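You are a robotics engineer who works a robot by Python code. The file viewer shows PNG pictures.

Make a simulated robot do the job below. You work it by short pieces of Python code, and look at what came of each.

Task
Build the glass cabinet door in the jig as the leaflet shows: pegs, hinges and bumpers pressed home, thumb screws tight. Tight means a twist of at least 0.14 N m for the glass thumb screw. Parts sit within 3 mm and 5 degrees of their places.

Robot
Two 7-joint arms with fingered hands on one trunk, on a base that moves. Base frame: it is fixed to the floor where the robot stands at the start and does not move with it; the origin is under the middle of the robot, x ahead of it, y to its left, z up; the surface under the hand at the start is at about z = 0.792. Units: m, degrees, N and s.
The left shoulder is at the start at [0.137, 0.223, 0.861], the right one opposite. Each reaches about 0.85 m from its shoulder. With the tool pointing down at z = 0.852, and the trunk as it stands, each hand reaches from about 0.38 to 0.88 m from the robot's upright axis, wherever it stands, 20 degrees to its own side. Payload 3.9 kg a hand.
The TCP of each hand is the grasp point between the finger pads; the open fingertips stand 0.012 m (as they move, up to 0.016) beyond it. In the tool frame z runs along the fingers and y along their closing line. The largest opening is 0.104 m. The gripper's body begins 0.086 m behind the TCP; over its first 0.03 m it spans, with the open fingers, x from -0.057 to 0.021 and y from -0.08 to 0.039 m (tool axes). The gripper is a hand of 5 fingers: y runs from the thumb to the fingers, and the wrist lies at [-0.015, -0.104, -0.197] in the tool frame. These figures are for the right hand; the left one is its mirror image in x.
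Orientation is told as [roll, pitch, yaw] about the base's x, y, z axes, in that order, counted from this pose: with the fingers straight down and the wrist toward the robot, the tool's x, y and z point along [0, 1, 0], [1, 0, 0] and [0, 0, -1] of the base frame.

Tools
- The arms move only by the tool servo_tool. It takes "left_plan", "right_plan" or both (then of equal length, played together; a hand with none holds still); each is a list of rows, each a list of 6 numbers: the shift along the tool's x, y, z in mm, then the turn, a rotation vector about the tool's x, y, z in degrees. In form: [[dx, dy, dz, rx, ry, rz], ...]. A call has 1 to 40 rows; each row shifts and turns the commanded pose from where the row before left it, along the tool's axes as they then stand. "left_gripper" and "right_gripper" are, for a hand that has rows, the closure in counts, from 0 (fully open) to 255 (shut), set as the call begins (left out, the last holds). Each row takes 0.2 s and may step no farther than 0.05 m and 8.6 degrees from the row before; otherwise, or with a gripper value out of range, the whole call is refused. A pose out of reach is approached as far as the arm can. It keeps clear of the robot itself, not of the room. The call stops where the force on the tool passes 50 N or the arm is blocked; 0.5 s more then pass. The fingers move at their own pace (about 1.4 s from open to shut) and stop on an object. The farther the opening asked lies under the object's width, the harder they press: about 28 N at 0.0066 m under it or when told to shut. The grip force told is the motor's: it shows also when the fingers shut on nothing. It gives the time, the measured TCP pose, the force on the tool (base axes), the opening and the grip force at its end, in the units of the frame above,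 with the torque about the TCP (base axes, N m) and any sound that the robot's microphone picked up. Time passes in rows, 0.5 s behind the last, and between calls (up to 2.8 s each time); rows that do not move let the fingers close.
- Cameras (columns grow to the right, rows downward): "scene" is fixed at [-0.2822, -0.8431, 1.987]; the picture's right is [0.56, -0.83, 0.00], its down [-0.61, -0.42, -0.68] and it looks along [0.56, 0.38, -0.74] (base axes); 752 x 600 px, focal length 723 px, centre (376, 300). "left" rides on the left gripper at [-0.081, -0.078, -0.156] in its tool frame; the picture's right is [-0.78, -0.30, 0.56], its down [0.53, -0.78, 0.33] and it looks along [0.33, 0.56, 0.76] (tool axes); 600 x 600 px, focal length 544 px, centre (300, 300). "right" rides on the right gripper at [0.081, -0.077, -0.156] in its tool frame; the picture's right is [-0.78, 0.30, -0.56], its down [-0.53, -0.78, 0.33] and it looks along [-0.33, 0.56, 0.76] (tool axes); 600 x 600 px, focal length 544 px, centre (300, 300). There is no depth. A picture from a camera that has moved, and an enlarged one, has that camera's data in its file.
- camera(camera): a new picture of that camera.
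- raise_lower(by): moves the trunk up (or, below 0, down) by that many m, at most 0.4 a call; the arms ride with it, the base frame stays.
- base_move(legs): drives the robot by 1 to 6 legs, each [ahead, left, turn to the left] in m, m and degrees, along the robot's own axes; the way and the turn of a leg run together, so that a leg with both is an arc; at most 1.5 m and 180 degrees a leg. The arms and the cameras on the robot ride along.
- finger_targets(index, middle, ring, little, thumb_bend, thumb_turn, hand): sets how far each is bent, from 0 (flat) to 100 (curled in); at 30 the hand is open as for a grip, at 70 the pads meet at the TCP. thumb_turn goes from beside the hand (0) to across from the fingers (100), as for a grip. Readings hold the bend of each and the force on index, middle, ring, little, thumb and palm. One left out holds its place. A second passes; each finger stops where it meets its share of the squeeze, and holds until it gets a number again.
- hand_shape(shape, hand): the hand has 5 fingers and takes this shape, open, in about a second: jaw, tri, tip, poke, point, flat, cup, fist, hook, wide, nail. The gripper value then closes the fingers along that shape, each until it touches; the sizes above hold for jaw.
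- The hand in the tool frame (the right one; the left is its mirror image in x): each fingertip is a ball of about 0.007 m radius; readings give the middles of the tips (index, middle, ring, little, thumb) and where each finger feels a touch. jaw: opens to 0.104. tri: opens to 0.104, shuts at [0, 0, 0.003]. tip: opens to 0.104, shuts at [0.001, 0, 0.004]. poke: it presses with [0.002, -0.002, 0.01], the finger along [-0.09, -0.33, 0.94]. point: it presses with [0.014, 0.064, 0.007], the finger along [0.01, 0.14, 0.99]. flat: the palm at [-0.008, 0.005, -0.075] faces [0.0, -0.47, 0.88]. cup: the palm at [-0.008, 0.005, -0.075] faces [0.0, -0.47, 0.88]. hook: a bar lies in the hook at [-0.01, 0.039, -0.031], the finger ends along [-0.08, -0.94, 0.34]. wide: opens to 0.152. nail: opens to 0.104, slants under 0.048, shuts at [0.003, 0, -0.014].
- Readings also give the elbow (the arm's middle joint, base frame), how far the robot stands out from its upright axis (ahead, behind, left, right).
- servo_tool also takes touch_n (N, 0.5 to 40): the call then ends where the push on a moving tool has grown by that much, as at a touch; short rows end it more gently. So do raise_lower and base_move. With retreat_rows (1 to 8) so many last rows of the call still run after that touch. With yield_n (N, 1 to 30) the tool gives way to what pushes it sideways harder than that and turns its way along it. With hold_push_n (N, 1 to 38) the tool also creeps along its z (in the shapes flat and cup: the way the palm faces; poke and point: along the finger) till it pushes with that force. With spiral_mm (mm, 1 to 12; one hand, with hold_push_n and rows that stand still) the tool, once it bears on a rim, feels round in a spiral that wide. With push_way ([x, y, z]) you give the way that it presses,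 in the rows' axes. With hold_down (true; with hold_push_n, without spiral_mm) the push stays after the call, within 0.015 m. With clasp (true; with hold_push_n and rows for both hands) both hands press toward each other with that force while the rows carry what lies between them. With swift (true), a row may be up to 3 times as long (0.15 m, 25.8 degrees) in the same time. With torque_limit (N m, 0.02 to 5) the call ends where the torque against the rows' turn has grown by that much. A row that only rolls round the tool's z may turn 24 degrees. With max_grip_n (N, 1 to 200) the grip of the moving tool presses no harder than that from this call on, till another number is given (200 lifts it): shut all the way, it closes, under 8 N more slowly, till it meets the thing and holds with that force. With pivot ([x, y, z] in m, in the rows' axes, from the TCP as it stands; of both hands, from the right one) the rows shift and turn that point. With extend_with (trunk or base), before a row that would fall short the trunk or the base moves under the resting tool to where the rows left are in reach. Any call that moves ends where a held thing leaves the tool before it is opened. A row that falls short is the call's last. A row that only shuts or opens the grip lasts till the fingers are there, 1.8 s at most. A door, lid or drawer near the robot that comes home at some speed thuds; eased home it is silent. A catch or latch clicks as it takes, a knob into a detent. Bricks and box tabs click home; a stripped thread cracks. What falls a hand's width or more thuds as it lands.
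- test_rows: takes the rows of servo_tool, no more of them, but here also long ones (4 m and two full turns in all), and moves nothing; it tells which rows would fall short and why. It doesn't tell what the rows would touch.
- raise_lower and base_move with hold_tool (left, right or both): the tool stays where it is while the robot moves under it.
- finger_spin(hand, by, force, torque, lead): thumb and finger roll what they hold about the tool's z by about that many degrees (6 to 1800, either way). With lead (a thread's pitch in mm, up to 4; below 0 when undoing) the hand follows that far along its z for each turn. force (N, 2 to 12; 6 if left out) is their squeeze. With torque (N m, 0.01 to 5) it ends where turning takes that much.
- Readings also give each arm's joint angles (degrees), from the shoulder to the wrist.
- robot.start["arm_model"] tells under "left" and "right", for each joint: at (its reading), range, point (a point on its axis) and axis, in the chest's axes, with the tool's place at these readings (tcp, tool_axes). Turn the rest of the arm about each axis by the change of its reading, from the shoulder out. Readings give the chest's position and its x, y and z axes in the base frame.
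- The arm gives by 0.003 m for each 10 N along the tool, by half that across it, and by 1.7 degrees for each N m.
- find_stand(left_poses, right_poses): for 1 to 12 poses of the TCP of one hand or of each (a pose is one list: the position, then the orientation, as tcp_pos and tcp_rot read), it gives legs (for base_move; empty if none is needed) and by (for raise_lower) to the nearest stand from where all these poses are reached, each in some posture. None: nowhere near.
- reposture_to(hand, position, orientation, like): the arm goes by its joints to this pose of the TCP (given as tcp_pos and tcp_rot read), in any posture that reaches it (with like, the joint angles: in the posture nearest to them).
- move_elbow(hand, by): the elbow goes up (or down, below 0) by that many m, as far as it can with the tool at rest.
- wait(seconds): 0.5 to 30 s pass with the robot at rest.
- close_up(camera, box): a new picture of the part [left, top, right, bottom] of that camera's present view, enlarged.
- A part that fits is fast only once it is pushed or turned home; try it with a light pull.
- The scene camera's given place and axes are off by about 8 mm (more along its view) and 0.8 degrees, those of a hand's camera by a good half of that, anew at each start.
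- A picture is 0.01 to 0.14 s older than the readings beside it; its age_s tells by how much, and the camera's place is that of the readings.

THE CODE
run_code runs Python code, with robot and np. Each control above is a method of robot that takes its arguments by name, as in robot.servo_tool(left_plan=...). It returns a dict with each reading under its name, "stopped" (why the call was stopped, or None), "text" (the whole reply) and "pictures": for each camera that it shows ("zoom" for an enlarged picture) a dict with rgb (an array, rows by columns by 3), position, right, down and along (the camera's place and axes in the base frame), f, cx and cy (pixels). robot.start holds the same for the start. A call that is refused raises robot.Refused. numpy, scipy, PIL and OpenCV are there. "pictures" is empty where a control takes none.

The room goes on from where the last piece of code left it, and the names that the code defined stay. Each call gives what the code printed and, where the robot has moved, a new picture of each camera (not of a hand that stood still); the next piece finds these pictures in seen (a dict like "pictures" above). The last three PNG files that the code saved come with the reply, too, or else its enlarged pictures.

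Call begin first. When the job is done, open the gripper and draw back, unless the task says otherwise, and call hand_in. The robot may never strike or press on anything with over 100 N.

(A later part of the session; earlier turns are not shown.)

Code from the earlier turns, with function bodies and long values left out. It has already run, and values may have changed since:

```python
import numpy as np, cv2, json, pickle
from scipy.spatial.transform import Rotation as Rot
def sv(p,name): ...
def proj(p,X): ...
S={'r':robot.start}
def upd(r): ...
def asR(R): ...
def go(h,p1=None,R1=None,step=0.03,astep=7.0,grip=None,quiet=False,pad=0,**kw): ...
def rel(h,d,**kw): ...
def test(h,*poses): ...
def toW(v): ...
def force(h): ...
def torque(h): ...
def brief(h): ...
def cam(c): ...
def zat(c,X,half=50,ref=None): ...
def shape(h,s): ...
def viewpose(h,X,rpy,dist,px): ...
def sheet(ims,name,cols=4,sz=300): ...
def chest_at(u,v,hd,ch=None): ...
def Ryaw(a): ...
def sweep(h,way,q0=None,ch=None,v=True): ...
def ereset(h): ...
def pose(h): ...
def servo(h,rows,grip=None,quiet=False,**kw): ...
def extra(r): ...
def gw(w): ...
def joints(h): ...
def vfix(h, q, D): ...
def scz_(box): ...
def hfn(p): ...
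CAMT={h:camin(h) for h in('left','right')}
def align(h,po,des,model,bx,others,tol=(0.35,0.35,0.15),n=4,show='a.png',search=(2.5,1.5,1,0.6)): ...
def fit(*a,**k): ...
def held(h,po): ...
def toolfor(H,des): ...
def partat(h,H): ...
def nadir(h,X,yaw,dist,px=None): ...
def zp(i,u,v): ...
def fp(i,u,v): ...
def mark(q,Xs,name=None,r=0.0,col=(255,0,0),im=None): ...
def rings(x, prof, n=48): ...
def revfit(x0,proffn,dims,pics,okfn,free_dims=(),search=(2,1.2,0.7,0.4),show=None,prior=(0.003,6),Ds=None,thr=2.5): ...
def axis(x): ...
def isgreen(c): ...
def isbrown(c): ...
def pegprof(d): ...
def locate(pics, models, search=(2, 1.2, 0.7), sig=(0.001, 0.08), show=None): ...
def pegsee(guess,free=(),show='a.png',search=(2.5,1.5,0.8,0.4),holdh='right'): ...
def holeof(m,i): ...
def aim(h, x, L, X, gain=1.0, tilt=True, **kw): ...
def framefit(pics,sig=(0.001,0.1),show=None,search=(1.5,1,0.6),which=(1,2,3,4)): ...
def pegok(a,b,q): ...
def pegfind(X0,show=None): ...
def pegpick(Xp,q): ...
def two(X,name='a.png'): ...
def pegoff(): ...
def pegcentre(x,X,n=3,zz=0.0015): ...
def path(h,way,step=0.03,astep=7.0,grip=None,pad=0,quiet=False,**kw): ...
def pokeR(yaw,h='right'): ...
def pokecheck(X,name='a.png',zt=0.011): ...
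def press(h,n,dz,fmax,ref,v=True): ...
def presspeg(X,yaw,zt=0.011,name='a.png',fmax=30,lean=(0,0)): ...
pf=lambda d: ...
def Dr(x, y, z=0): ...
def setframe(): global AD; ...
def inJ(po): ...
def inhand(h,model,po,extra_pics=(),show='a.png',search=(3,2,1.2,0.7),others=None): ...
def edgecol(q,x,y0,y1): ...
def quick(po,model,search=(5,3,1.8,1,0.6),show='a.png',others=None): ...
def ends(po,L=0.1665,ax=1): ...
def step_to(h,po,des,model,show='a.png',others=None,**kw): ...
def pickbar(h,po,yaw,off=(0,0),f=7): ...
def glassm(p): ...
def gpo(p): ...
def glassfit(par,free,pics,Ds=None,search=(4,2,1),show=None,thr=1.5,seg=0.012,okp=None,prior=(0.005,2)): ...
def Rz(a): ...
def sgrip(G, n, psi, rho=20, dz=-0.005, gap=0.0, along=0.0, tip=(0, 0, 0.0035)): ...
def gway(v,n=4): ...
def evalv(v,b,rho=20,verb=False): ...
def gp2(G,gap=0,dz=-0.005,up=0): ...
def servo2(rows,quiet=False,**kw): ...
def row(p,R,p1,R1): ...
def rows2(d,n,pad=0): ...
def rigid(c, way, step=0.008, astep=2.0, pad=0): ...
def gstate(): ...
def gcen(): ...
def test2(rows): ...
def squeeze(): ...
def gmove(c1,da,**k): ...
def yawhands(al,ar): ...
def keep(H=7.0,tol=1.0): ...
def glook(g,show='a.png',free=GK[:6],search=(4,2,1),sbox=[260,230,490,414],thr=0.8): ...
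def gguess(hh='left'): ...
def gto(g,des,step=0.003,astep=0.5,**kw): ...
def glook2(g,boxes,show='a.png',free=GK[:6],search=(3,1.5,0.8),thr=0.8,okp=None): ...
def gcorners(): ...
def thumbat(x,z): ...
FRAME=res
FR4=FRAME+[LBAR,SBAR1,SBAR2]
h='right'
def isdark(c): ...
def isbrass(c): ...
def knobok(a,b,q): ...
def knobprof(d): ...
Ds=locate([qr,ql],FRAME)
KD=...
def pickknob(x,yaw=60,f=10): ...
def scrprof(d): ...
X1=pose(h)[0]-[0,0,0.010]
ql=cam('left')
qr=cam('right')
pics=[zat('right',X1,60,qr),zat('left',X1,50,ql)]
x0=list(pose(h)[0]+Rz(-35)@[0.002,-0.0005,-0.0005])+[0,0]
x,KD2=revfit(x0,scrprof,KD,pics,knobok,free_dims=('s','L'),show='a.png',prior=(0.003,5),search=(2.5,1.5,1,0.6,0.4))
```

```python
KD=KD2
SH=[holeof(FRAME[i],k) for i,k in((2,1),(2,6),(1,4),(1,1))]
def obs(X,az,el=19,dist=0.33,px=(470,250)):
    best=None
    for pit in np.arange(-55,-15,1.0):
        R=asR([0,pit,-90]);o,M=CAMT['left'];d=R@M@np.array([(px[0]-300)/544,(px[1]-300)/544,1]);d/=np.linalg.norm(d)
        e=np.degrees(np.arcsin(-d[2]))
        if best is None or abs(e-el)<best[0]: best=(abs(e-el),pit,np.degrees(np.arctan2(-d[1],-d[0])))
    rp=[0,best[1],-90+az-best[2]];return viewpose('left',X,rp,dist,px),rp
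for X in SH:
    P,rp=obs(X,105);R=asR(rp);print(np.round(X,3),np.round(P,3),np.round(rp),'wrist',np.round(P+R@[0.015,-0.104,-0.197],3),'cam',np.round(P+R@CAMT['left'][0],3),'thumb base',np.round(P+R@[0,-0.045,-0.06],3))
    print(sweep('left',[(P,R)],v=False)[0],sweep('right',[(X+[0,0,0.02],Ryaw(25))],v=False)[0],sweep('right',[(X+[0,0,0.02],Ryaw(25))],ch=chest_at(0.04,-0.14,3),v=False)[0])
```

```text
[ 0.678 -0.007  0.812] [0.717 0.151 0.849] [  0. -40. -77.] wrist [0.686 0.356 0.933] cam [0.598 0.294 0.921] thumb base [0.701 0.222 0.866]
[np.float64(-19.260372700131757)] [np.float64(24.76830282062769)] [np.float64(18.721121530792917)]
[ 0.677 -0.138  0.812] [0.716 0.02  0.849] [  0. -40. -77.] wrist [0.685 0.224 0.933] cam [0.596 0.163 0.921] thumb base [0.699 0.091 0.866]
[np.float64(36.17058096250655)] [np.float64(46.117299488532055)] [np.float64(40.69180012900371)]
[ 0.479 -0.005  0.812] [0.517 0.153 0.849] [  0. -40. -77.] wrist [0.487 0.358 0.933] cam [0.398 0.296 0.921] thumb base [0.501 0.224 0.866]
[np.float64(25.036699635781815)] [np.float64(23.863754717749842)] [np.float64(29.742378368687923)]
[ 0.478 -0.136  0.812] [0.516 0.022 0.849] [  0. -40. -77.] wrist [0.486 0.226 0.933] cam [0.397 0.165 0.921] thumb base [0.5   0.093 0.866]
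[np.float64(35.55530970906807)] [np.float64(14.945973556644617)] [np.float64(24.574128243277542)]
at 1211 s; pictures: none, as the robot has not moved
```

```python
def tipof(x): return np.array(x[:3])-axis(x)*(KD['h']+KD['f']+KD['L'])
def holdk(x):
    p,R=pose('right');return R.T@(np.array(x[:3])-p),R.T@axis(x)
def knobnow():
    p,R=pose('right');a=R@HK[1];return np.r_[p+R@HK[0],np.degrees(-np.arcsin(a[1]/np.hypot(1,0))),np.degrees(np.arctan2(a[0],a[2]))]
def toobs(X,az=108,**k):
    P,rp=obs(X,az,**k);p,_=pose('left');way=[(np.r_[(p[:2]+P[:2])/2,max(p[2],0.885)],None),(P+[0,0,0.03],rp),(P,rp)]
    t=test('left',*[(a,pose('left')[1] if b is None else b) for a,b in way])
    if 'every row' in t['text']: path('left',way,grip=gw(0.012),pad=1);joints('left');return True
    return False
HK=holdk(x);print(HK)
Xh=SH[1]
if toobs(Xh):
    tipoff=tipof(knobnow())-pose(h)[0];print(tipoff)
    path(h,[([0.62,-0.25,0.89],None),(Xh-tipoff+[0,0,0.03],None),(Xh-tipoff+[0,0,0.005],None)],step=0.02,pad=2);joints(h)
    two(Xh+[0,0,0.012])
```

```text
(array([-0.00144315,  0.0007695 , -0.00115517]), array([ 0.01567994,  0.02249368, -0.99962402]))
test 7 every row is in reach
left fingertips at the last pose, as now bent (base frame): [[0.676, -0.221, 0.884], [0.694, -0.223, 0.884], [0.711, -0.133, 0.886], [0.723, -0.129, 0.89], [0.686, -0.13, 0.809]]
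L p=[0.7092, 0.0226, 0.8484] rot=[0.1, -40.0, -74.3] F=[0.2, -0.9, 0.5] T=[0.01, 0.0, -0.02] w=0.0109 g=0.1 ff=[0.1, 0.0, 0.0, 0.0, 0.0, 0.0]  
left [61.1, 27.9, -42.3, 49.2, 124.9, -69.5, -85.6] elbow [0.364 0.24  0.949]
[ 0.00104486 -0.00152869 -0.02053851]
R p=[0.6754, -0.1364, 0.8377] rot=[-0.3, -0.1, 25.1] F=[-0.3, 0.5, -0.3] T=[0.02, -0.0, -0.01] w=0.0204 g=7.1 ff=[1.8, 4.2, 0.0, 0.1, 4.9, 0.1]  
right [75.9, 23.7, -74.0, 89.6, 46.7, -69.2, 43.2] elbow [ 0.442 -0.459  1.006]
at 1219 s; pictures: scene, right, left, a.png
```

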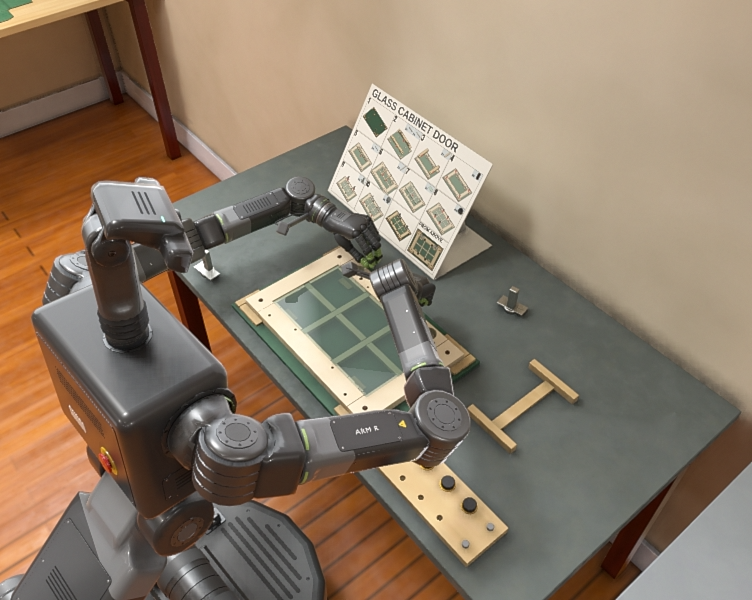

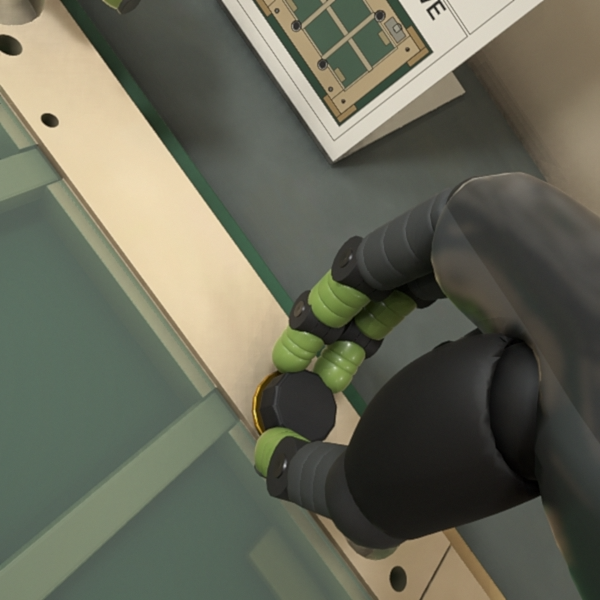

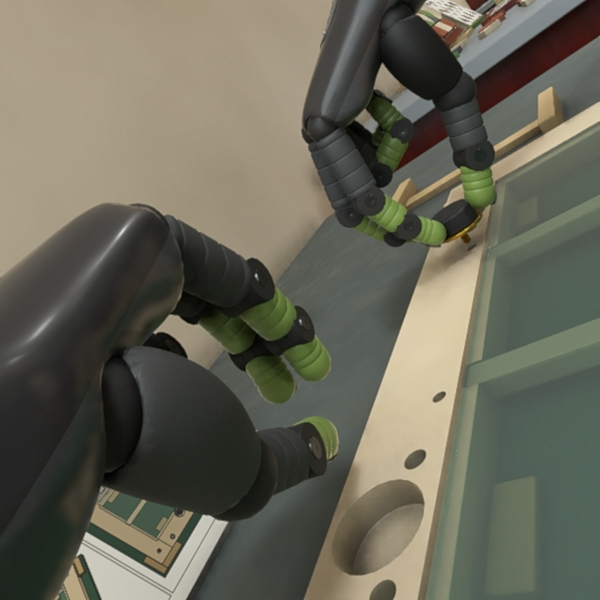

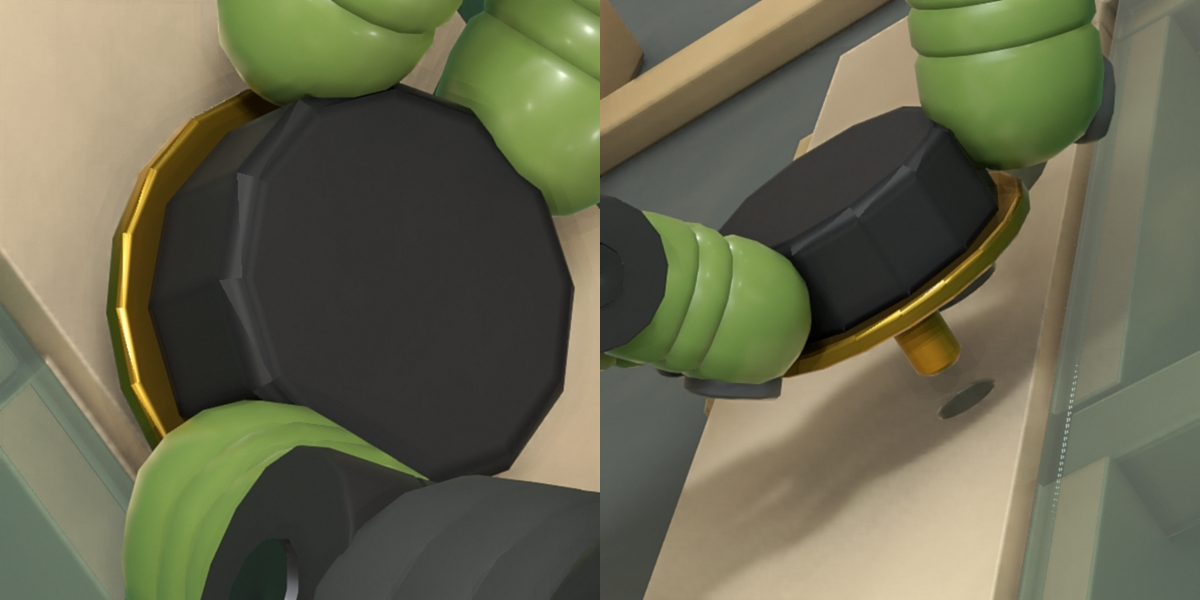

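```python
def knobok(a,b,q): return (isdark(a) and not isdark(b) and not isgreen(b)) or (isbrass(a) and not isbrass(b) and not isgreen(b) and not isdark(b))
def lookknob(Xh,x0=None,show='a.png',search=(2.5,1.5,1,0.6,0.4),prior=(0.003,5)):
    global HK
    qr=cam('right');ql=cam('left');x0=knobnow() if x0 is None else np.array(x0)
    X1=x0[:3]-[0,0,0.009];zr=zat('right',X1,60,qr);zl=zat('left',(X1+Xh)/2,50,ql)
    Ds=locate([qr,ql,zl],FR4)
    x,_=revfit(x0,scrprof,KD,[zr,zl],knobok,show=show,prior=prior,search=search,Ds=[Ds[0],Ds[2]])
    vfix('right',qr,Ds[0]);HK=holdk(x)
    e=tipof(x)-Xh;print('tip - hole',np.round(e*1e3,2),'tilt',np.round(x[3:5],1));return x,e
def aimknob(x,Xh,z,gain=1.0,tilt=True):
    p,R=pose('right');a=axis(x);Q=Rot.from_rotvec(np.cross(a,[0,0,1])*(gain if tilt else 0)).as_matrix();t=tipof(x)
    t1=t+gain*(Xh+[0,0,z]-t);return go('right',t1+Q@(p-t),Q@R,step=0.002,astep=1.5,pad=2,quiet=True)
x,e=lookknob(Xh)
for k in range(3):
    aimknob(x,Xh,0.0015,gain=1 if k==0 else 0.8);x,e=lookknob(Xh)
    if np.hypot(*e[:2])<0.0003 and np.hypot(*x[3:5])<1.5: break
```

```text
revfit n [42, 52] rms 0.76 [ 0.677  -0.1389  0.8376] tilt [-1.1 -1.1] {}
tip - hole [ 0.33 -1.06  3.81] tilt [-1.1 -1.1]
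revfit n [42, 50] rms 0.63 [ 0.677  -0.1369  0.8349] tilt [1.8 1.1] {}
tip - hole [-0.57  2.02  1.08] tilt [1.8 1.1]
revfit n [44, 51] rms 0.71 [ 0.6767 -0.1381  0.8361] tilt [0.3 0.2] {}
tip - hole [-0.44  0.32  2.3 ] tilt [0.3 0.2]
revfit n [45, 63] rms 0.70 [ 0.6775 -0.1384  0.8345] tilt [ 0.  -0.1] {}
tip - hole [ 0.49 -0.11  0.74] tilt [ 0.  -0.1]
at 1221 s; pictures: scene, a.png
```

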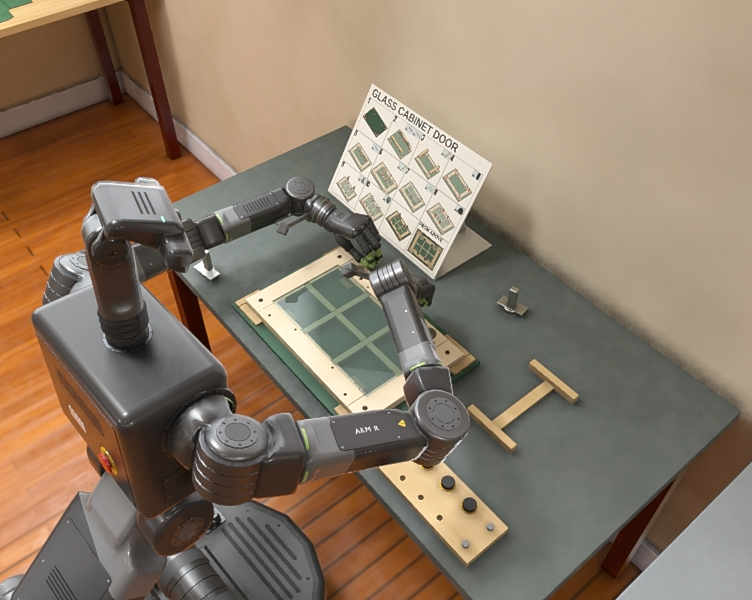

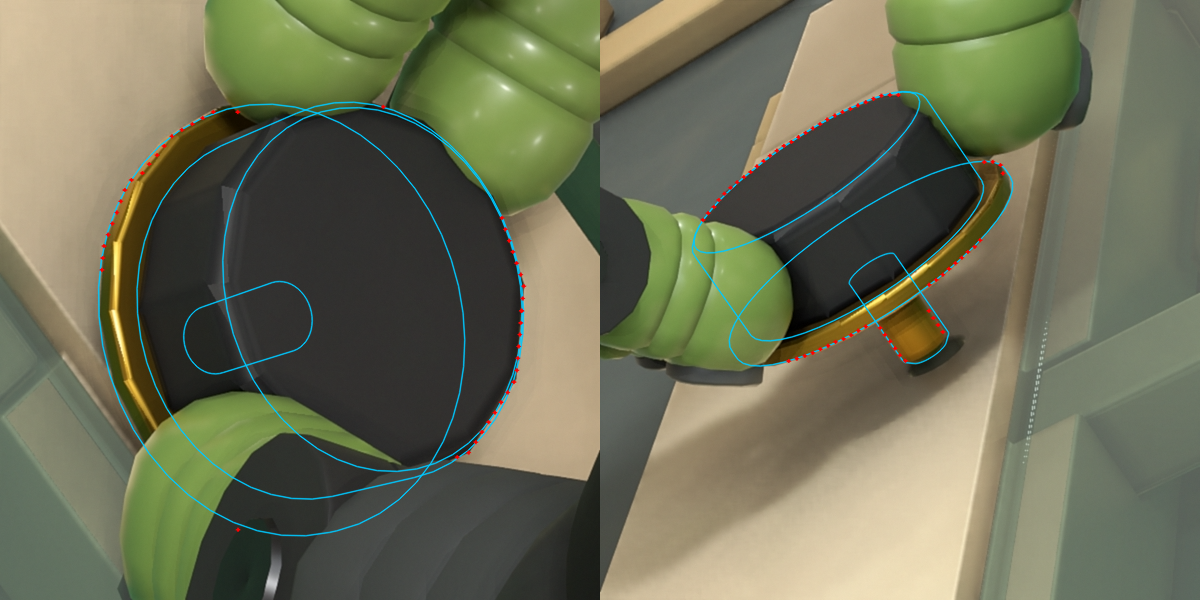

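```python
rel(h,[-0.0004,0.0001,0],step=0.001,quiet=True)
r=rel(h,[0,0,-0.008],step=0.0007,touch_n=3)
x,e=lookknob(Xh)
```

```text
R p=[0.6765, -0.1356, 0.8279] rot=[-0.8, 0.1, 25.0] F=[-1.1, 0.3, 2.0] T=[-0.05, -0.02, -0.03] w=0.0184 g=7.2 ff=[1.6, 4.7, 0.1, 0.0, 6.0, 0.0]  
revfit n [34, 38] rms 0.93 [ 0.6754 -0.1367  0.829 ] tilt [-6.5 -0.2] {}
tip - hole [-1.63 -0.89 -4.64] tilt [-6.5 -0.2]
at 1224 s; pictures: scene, right, a.png
```

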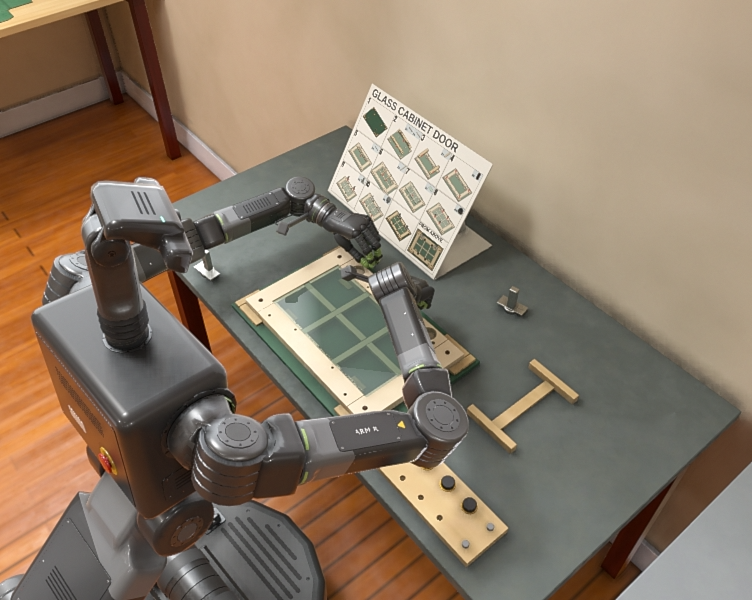

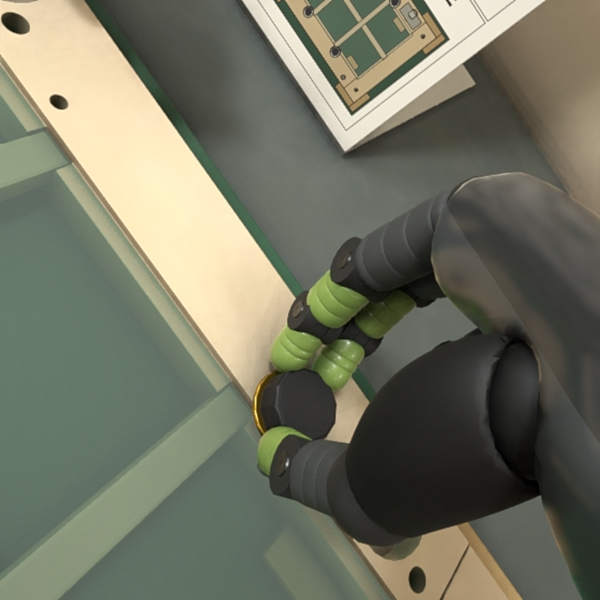

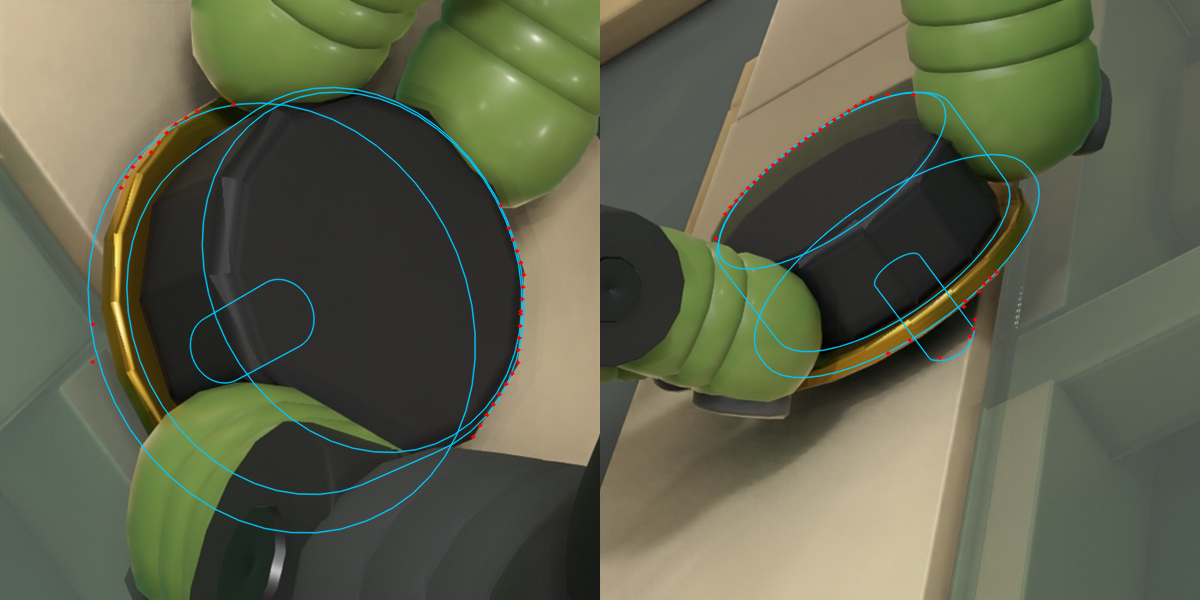

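```python
r=rel(h,[0,0,-0.003],step=0.0007,touch_n=3);upd(robot.wait(seconds=0.5));print(toW(S['right_mean force']))
r=servo(h,[[0]*6]*4,grip=gw(0.036))
def brassok(a,b,q): return (isbrass(a) and not isbrass(b) and not isgreen(b)) or (isdark(a) and b[0]>130 and not isgreen(b))
def knobz(Xh,z0,show='a.png',search=(2,1.2,0.7,0.4)):
    qr=cam('right');ql=cam('left');X1=Xh+[0,0,z0+0.003];zr=zat('right',X1,60,qr);zl=zat('left',X1,50,ql)
    Ds=locate([qr,ql,zl],FR4)
    x,_=revfit(list(Xh+[0,0,z0+KD['h']+KD['f']])+[0,0],knobprof,KD,[zr,zl],brassok,show=show,prior=(0.002,2),search=search,Ds=[Ds[0],Ds[2]])
    vfix('right',qr,Ds[0]);e=x[:3]-Xh-[0,0,KD['h']+KD['f']];print('flange over wood',np.round(e*1e3,2));return x,e
x,e=knobz(Xh,0.0035)
```

```text
R p=[0.6755, -0.1355, 0.8292] rot=[-0.9, 0.0, 25.0] F=[-1.2, 0.4, 1.3] T=[0.03, -0.07, 0.01] w=0.0208 g=10.2 ff=[3.0, 7.4, 0.0, 0.0, 8.5, 0.0] STOP:stopped in row 5 (right hand): the force on the tool changed by as much as was asked; the commanded pose now lies on the row's line, as far along as the tool got stopped in row 5 (right hand): the force on the tool changed by as much as was asked; the commanded pose now lies on the row's line, as far along as the tool got
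[-1.37205599 -0.18537084  1.57      ]
R p=[0.6754, -0.1353, 0.8283] rot=[-0.8, 0.1, 25.0] F=[-0.3, -0.2, 0.9] T=[0.01, -0.01, -0.01] w=0.0379 g=0.0 ff=[0.0, 0.0, 0.0, 0.0, 0.0, 0.0]  
revfit n [66, 61] rms 0.87 [ 0.6773 -0.1383  0.8269] tilt [ 1.  -0.4] {}
flange over wood [ 0.23 -0.06  3.14]
at 1228 s; pictures: scene, right, a.png
```

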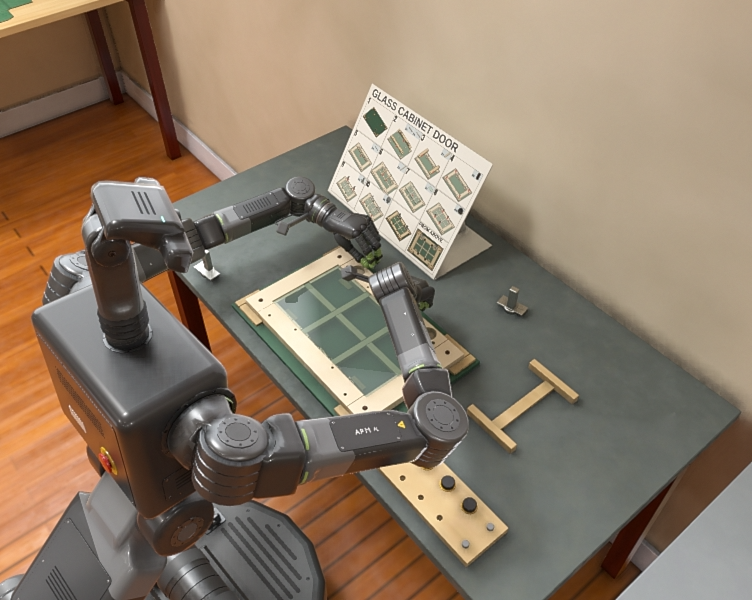

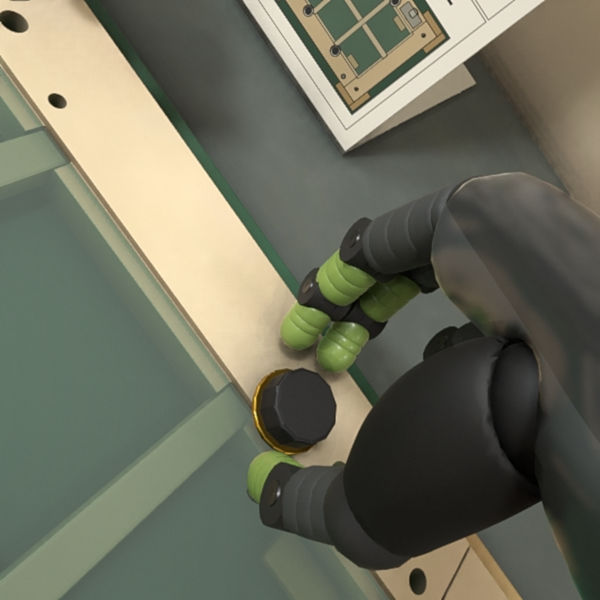

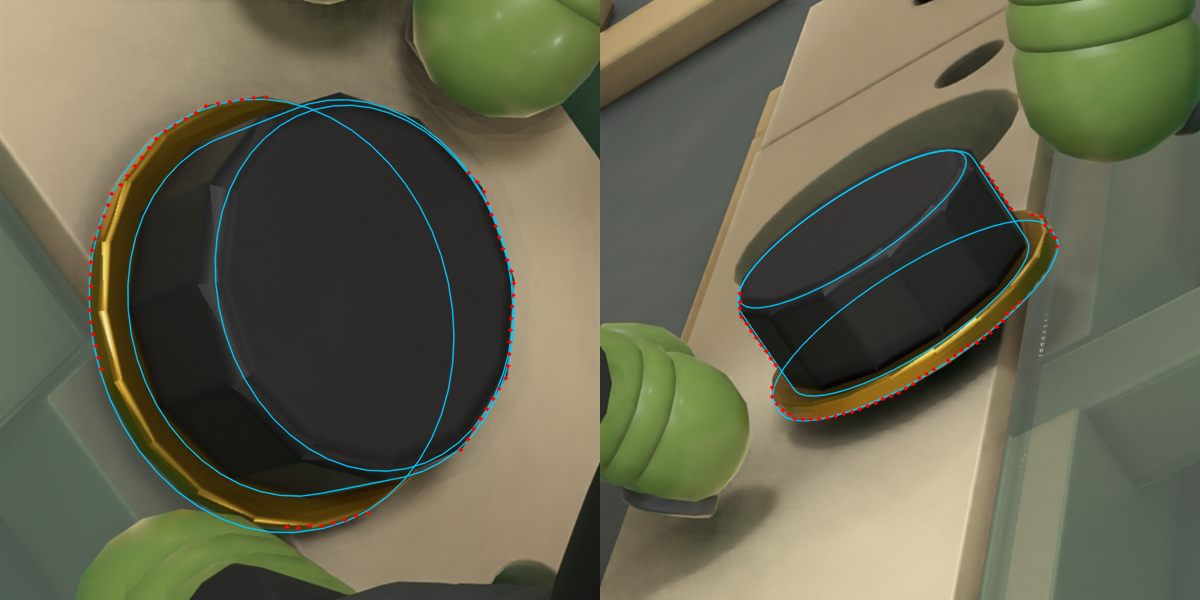

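```python
rel(h,[0,0,0.02],step=0.01,quiet=True);shape(h,'tip');servo(h,[[0]*6]*5,grip=gw(0.034),quiet=True)
print(np.round(np.array(S['right_fingertips'])[[0,4]]*1e3,1))
go(h,[x[0],x[1],x[2]+0.010],[0,0,35],step=0.006,pad=1,quiet=True)
qr=cam('right');vfix(h,qr,locate([qr],FR4)[0])
go(h,[x[0],x[1],x[2]+0.0002],[0,0,35],step=0.003,pad=2)
r=upd(robot.finger_spin(hand='right',by=360,force=5,lead=1.0,torque=0.08));ereset(h);print(brief(h),r['stopped'],extra(r))
x,e=knobz(Xh,0.0022)
```

```text
R p=[0.6769, -0.1354, 0.8475] rot=[-0.9, 0.1, 25.0] F=[1.0, -0.3, 0.5] T=[0.03, -0.01, 0.0] w=0.0986 g=0.1 ff=[0.0, 0.0, 0.0, 0.0, 0.1, 0.0] None 
[[  0.5  23.9   3.9]
 [  0.  -25.2   3.2]]
R p=[0.677, -0.1385, 0.827] rot=[-0.0, 0.1, 35.1] F=[0.2, 0.3, -0.5] T=[0.01, -0.04, 0.02] w=0.0326 g=0.0 ff=[0.0, 0.0, 0.0, 0.1, 0.1, 0.1]  
R p=[0.6759, -0.1399, 0.827] rot=[0.0, 0.2, 35.2] F=[0.7, 0.7, 0.2] T=[-0.01, 0.03, 0.0] w=0.0288 g=0.0 ff=[0.0, 0.0, 0.1, 0.0, 0.1, 0.1] None fingers rolled: 360.0 | strokes: 10
revfit n [62, 45] rms 0.82 [ 0.6774 -0.1382  0.826 ] tilt [0.3 0.4] {}
flange over wood [0.26 0.07 2.25]
at 1258 s; pictures: scene, right, a.png
```

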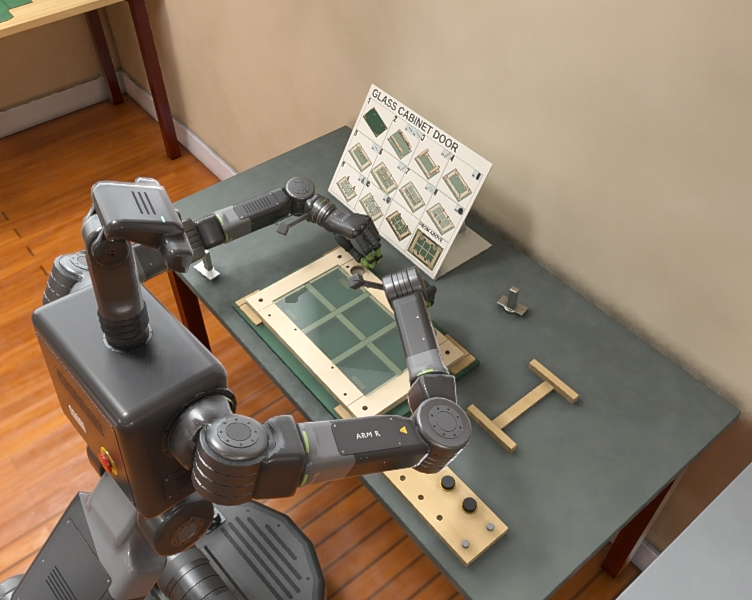

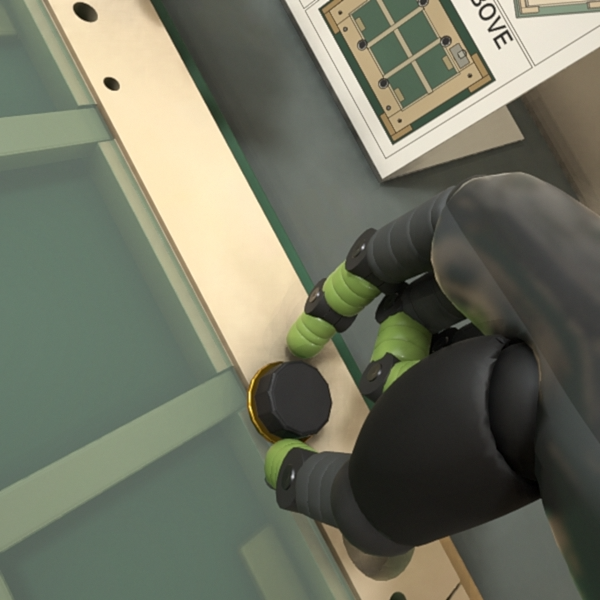

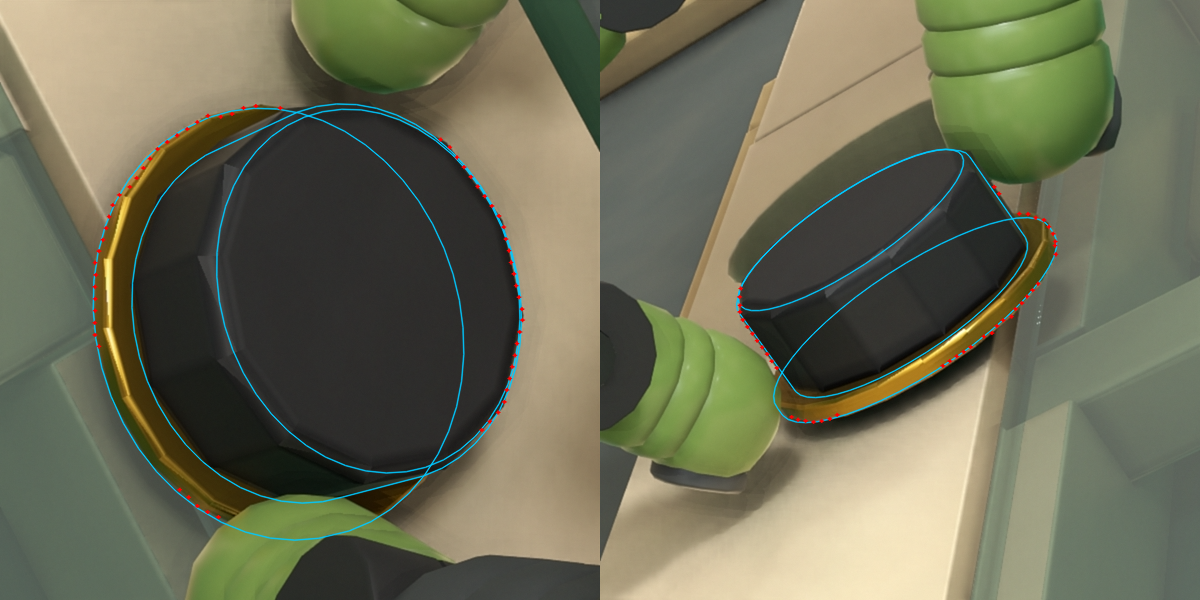

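```python
go(h,[x[0],x[1],x[2]+0.0002],[0,0,35],step=0.002,pad=2)
r=upd(robot.finger_spin(hand='right',by=1080,force=6,lead=0.8,torque=0.08));ereset(h);print(brief(h),r['stopped'],extra(r))
x,e=knobz(Xh,0.0003)
```

```text
R p=[0.6771, -0.1383, 0.8264] rot=[0.1, -0.1, 35.0] F=[0.6, 0.4, -0.5] T=[-0.02, -0.01, 0.0] w=0.0307 g=0.1 ff=[0.0, 0.1, 0.0, 0.1, 0.0, 0.1]  
R p=[0.6767, -0.138, 0.8244] rot=[0.5, -0.8, 11.6] F=[-0.0, 0.1, 0.5] T=[0.02, -0.01, -0.03] w=0.0292 g=0.0 ff=[0.2, 0.0, 0.0, 0.0, 0.3, 0.1] the twist at the wrist rose to the torque asked for fingers rolled: 686.0 | strokes: 19 | stopped: the twist at the wrist rose to the torque asked for
revfit n [70, 66] rms 0.75 [ 0.6774 -0.1382  0.824 ] tilt [-1.4  1. ] {}
flange over wood [0.33 0.07 0.18]
at 1310 s; pictures: scene, right, a.png
```

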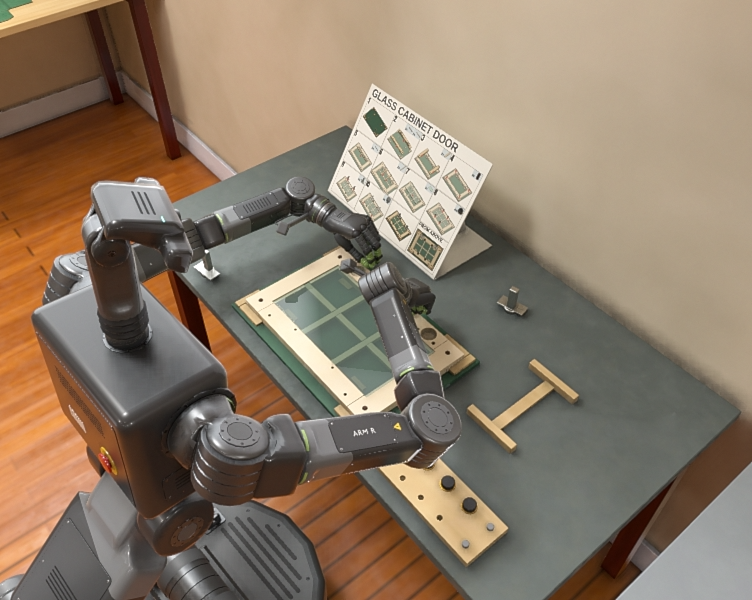

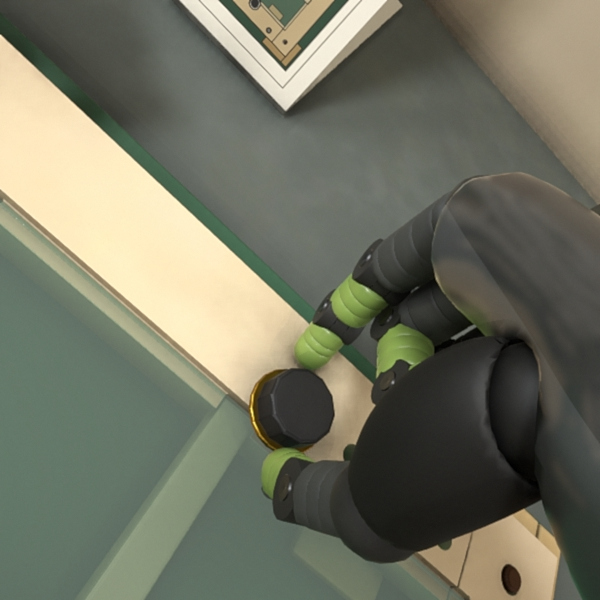

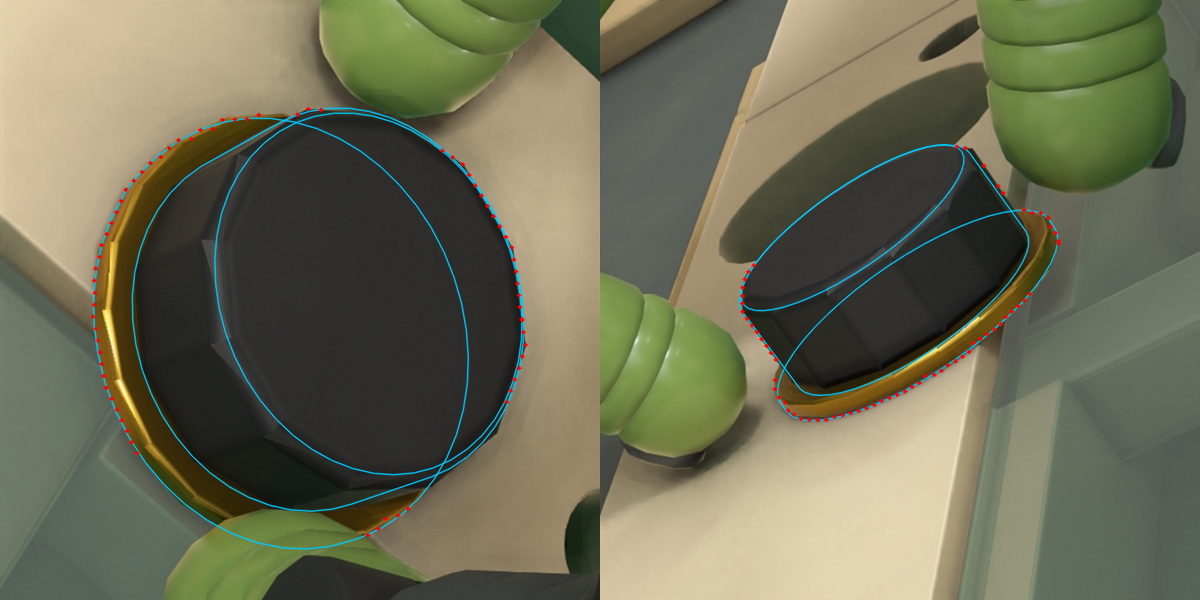

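```python
def tz(n=3):
    v=[torque('right')[2]]
    for k in range(n-1): servo('right',[[0]*6],quiet=True);v.append(torque('right')[2])
    return np.mean(v)
def regrip_tri(x,yaw=70,f=22):
    rel(h,[0,0,0.02],step=0.01,quiet=True)
    if S['right_shape']!='tri': shape(h,'tri')
    servo(h,[[0]*6]*5,grip=gw(0.036),quiet=True)
    R=Ryaw(yaw);c=np.array(x[:3])-R@[0,0.0005,0]
    go(h,c+[0,0,0.010],R,step=0.006,pad=1,quiet=True)
    qr=cam('right');vfix(h,qr,locate([qr],FR4)[0])
    go(h,c+[0,0,0.0012],R,step=0.003,pad=2,quiet=True);print(brief(h))
    t0=tz(4)
    servo(h,[[0]*6]*8,grip=255,max_grip_n=f);print(S['right_touch']);return t0
def twist(t0,goal=0.21,maxn=20,da=3):
    tot=0
    for k in range(maxn):
        r=servo(h,[[0,0,0,0,0,da/2]]*2,quiet=True);tot+=da;t=tz(3)-t0
        print(tot,'T %.3f'%t,'F',np.round(force(h),1),'g',S['right_grip_force'],S['right_finger forces'],extra(r))
        if t>=goal or r['stopped']: break
    return t
t0=regrip_tri(x);print('t0',t0,'closed',tz(4))
za=zat('left',x[:3],50)
t=twist(t0,goal=0.12,maxn=8)
zb=zat('left',x[:3],50);sheet([za,zb],'a.png',2,600)
```

```text
R p=[0.6781, -0.1368, 0.8444] rot=[0.4, -0.8, 11.6] F=[0.7, -0.7, 0.0] T=[-0.02, 0.0, 0.02] w=0.0967 g=0.0 ff=[0.0, 0.0, 0.1, 0.0, 0.0, 0.0] None 
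R p=[0.6771, -0.1388, 0.8252] rot=[0.1, 0.1, 70.0] F=[-0.3, 0.1, 0.1] T=[-0.01, -0.0, 0.02] w=0.0374 g=0.1 ff=[0.0, 0.1, 0.1, 0.1, 0.0, 0.1]
R p=[0.6765, -0.1393, 0.825] rot=[0.1, 0.1, 70.0] F=[-0.4, 2.1, -0.4] T=[0.13, -0.03, -0.01] w=0.0174 g=22.2 ff=[10.1, 10.6, 0.1, 0.1, 19.3, 0.0]  
[[0.0068, 0.0098, 0.0034], [-0.0047, 0.0141, 0.0096], None, None, [-0.0005, -0.0118, 0.0018]]
t0 0.0025000000000000005 closed -0.022500000000000006
3 T 0.054 F [-0.6  1.8  0.2] g 22.5 [9.2, 11.5, 0.1, 0.1, 19.7, 0.0] 
6 T 0.114 F [ 0.5  2.9 -0.6] g 22.1 [10.2, 12.4, 0.0, 0.0, 19.1, 0.1] 
9 T 0.224 F [-0.4  3.7  0. ] g 21.8 [10.4, 13.0, 0.0, 0.0, 19.0, 0.0]
at 1327 s; pictures: scene, right, a.png
```

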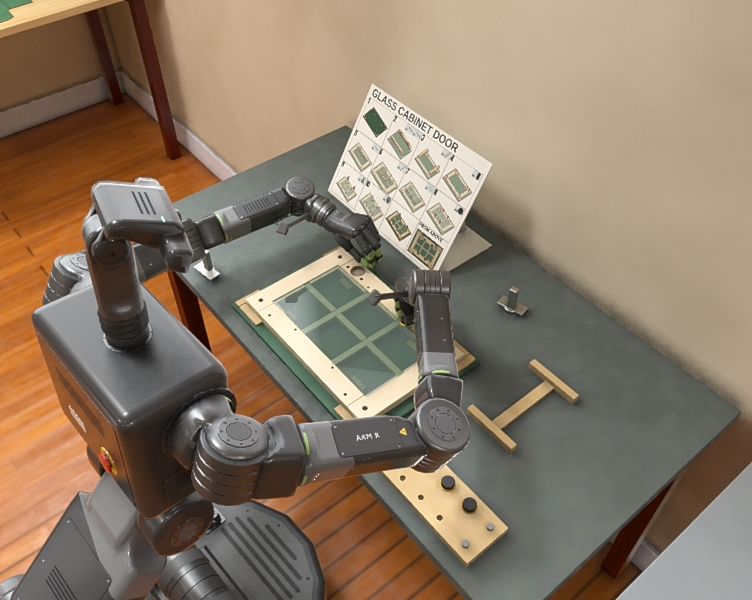

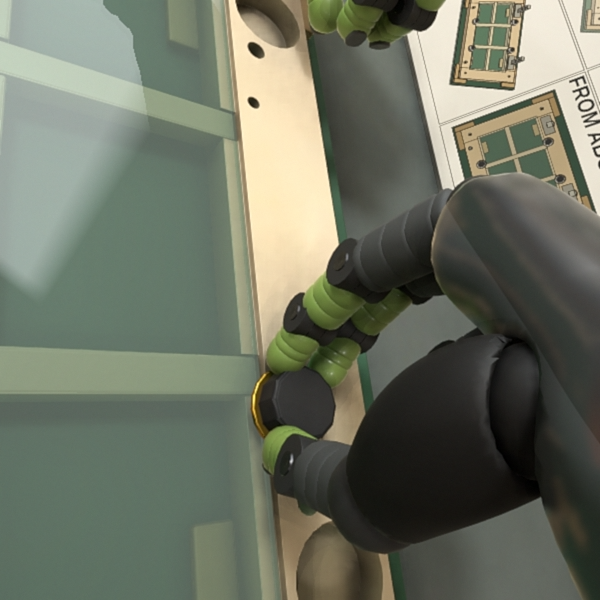

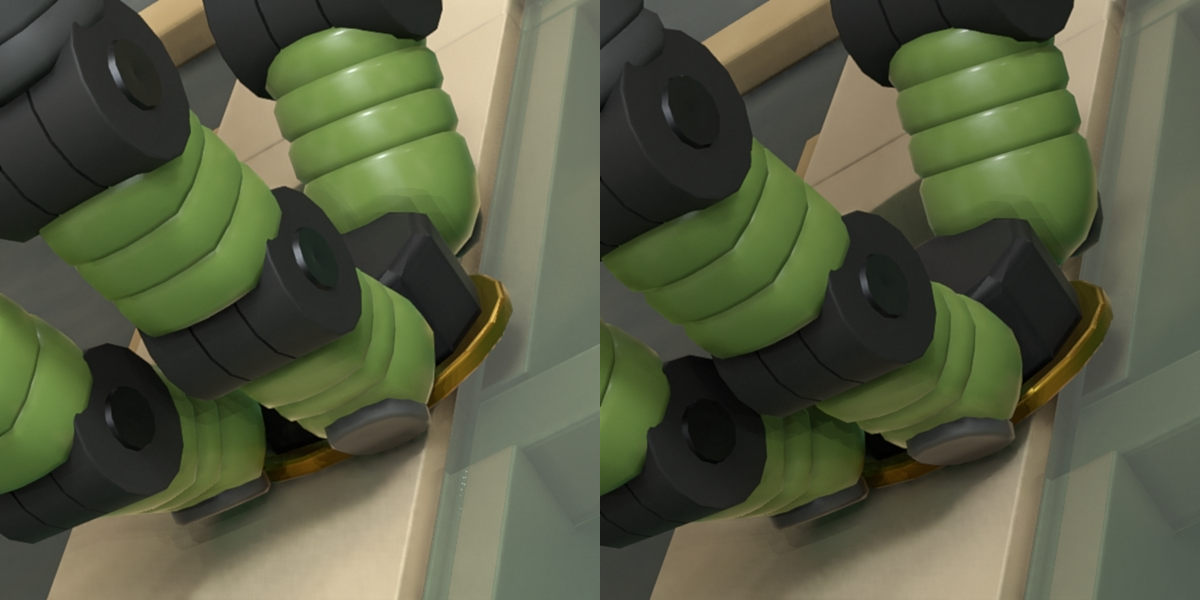

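```python
print(tz(5)-t0)
za=zat('left',x[:3],50)
servo(h,[[0]*6]*4,grip=gw(0.038))
zb=zat('left',x[:3],50)
rel(h,[0,0,0.03],step=0.008,quiet=True)
zc=zat('left',x[:3],50);sheet([za,zb,zc],'a.png',3,520)
```

```text
0.28350000000000003
R p=[0.6762, -0.1384, 0.8245] rot=[-0.1, 0.1, 61.1] F=[0.7, 0.4, -0.1] T=[0.01, 0.0, -0.01] w=0.0396 g=0.0 ff=[0.0, 0.1, 0.0, 0.0, 0.0, 0.0]
at 1332 s; pictures: scene, right, a.png
```

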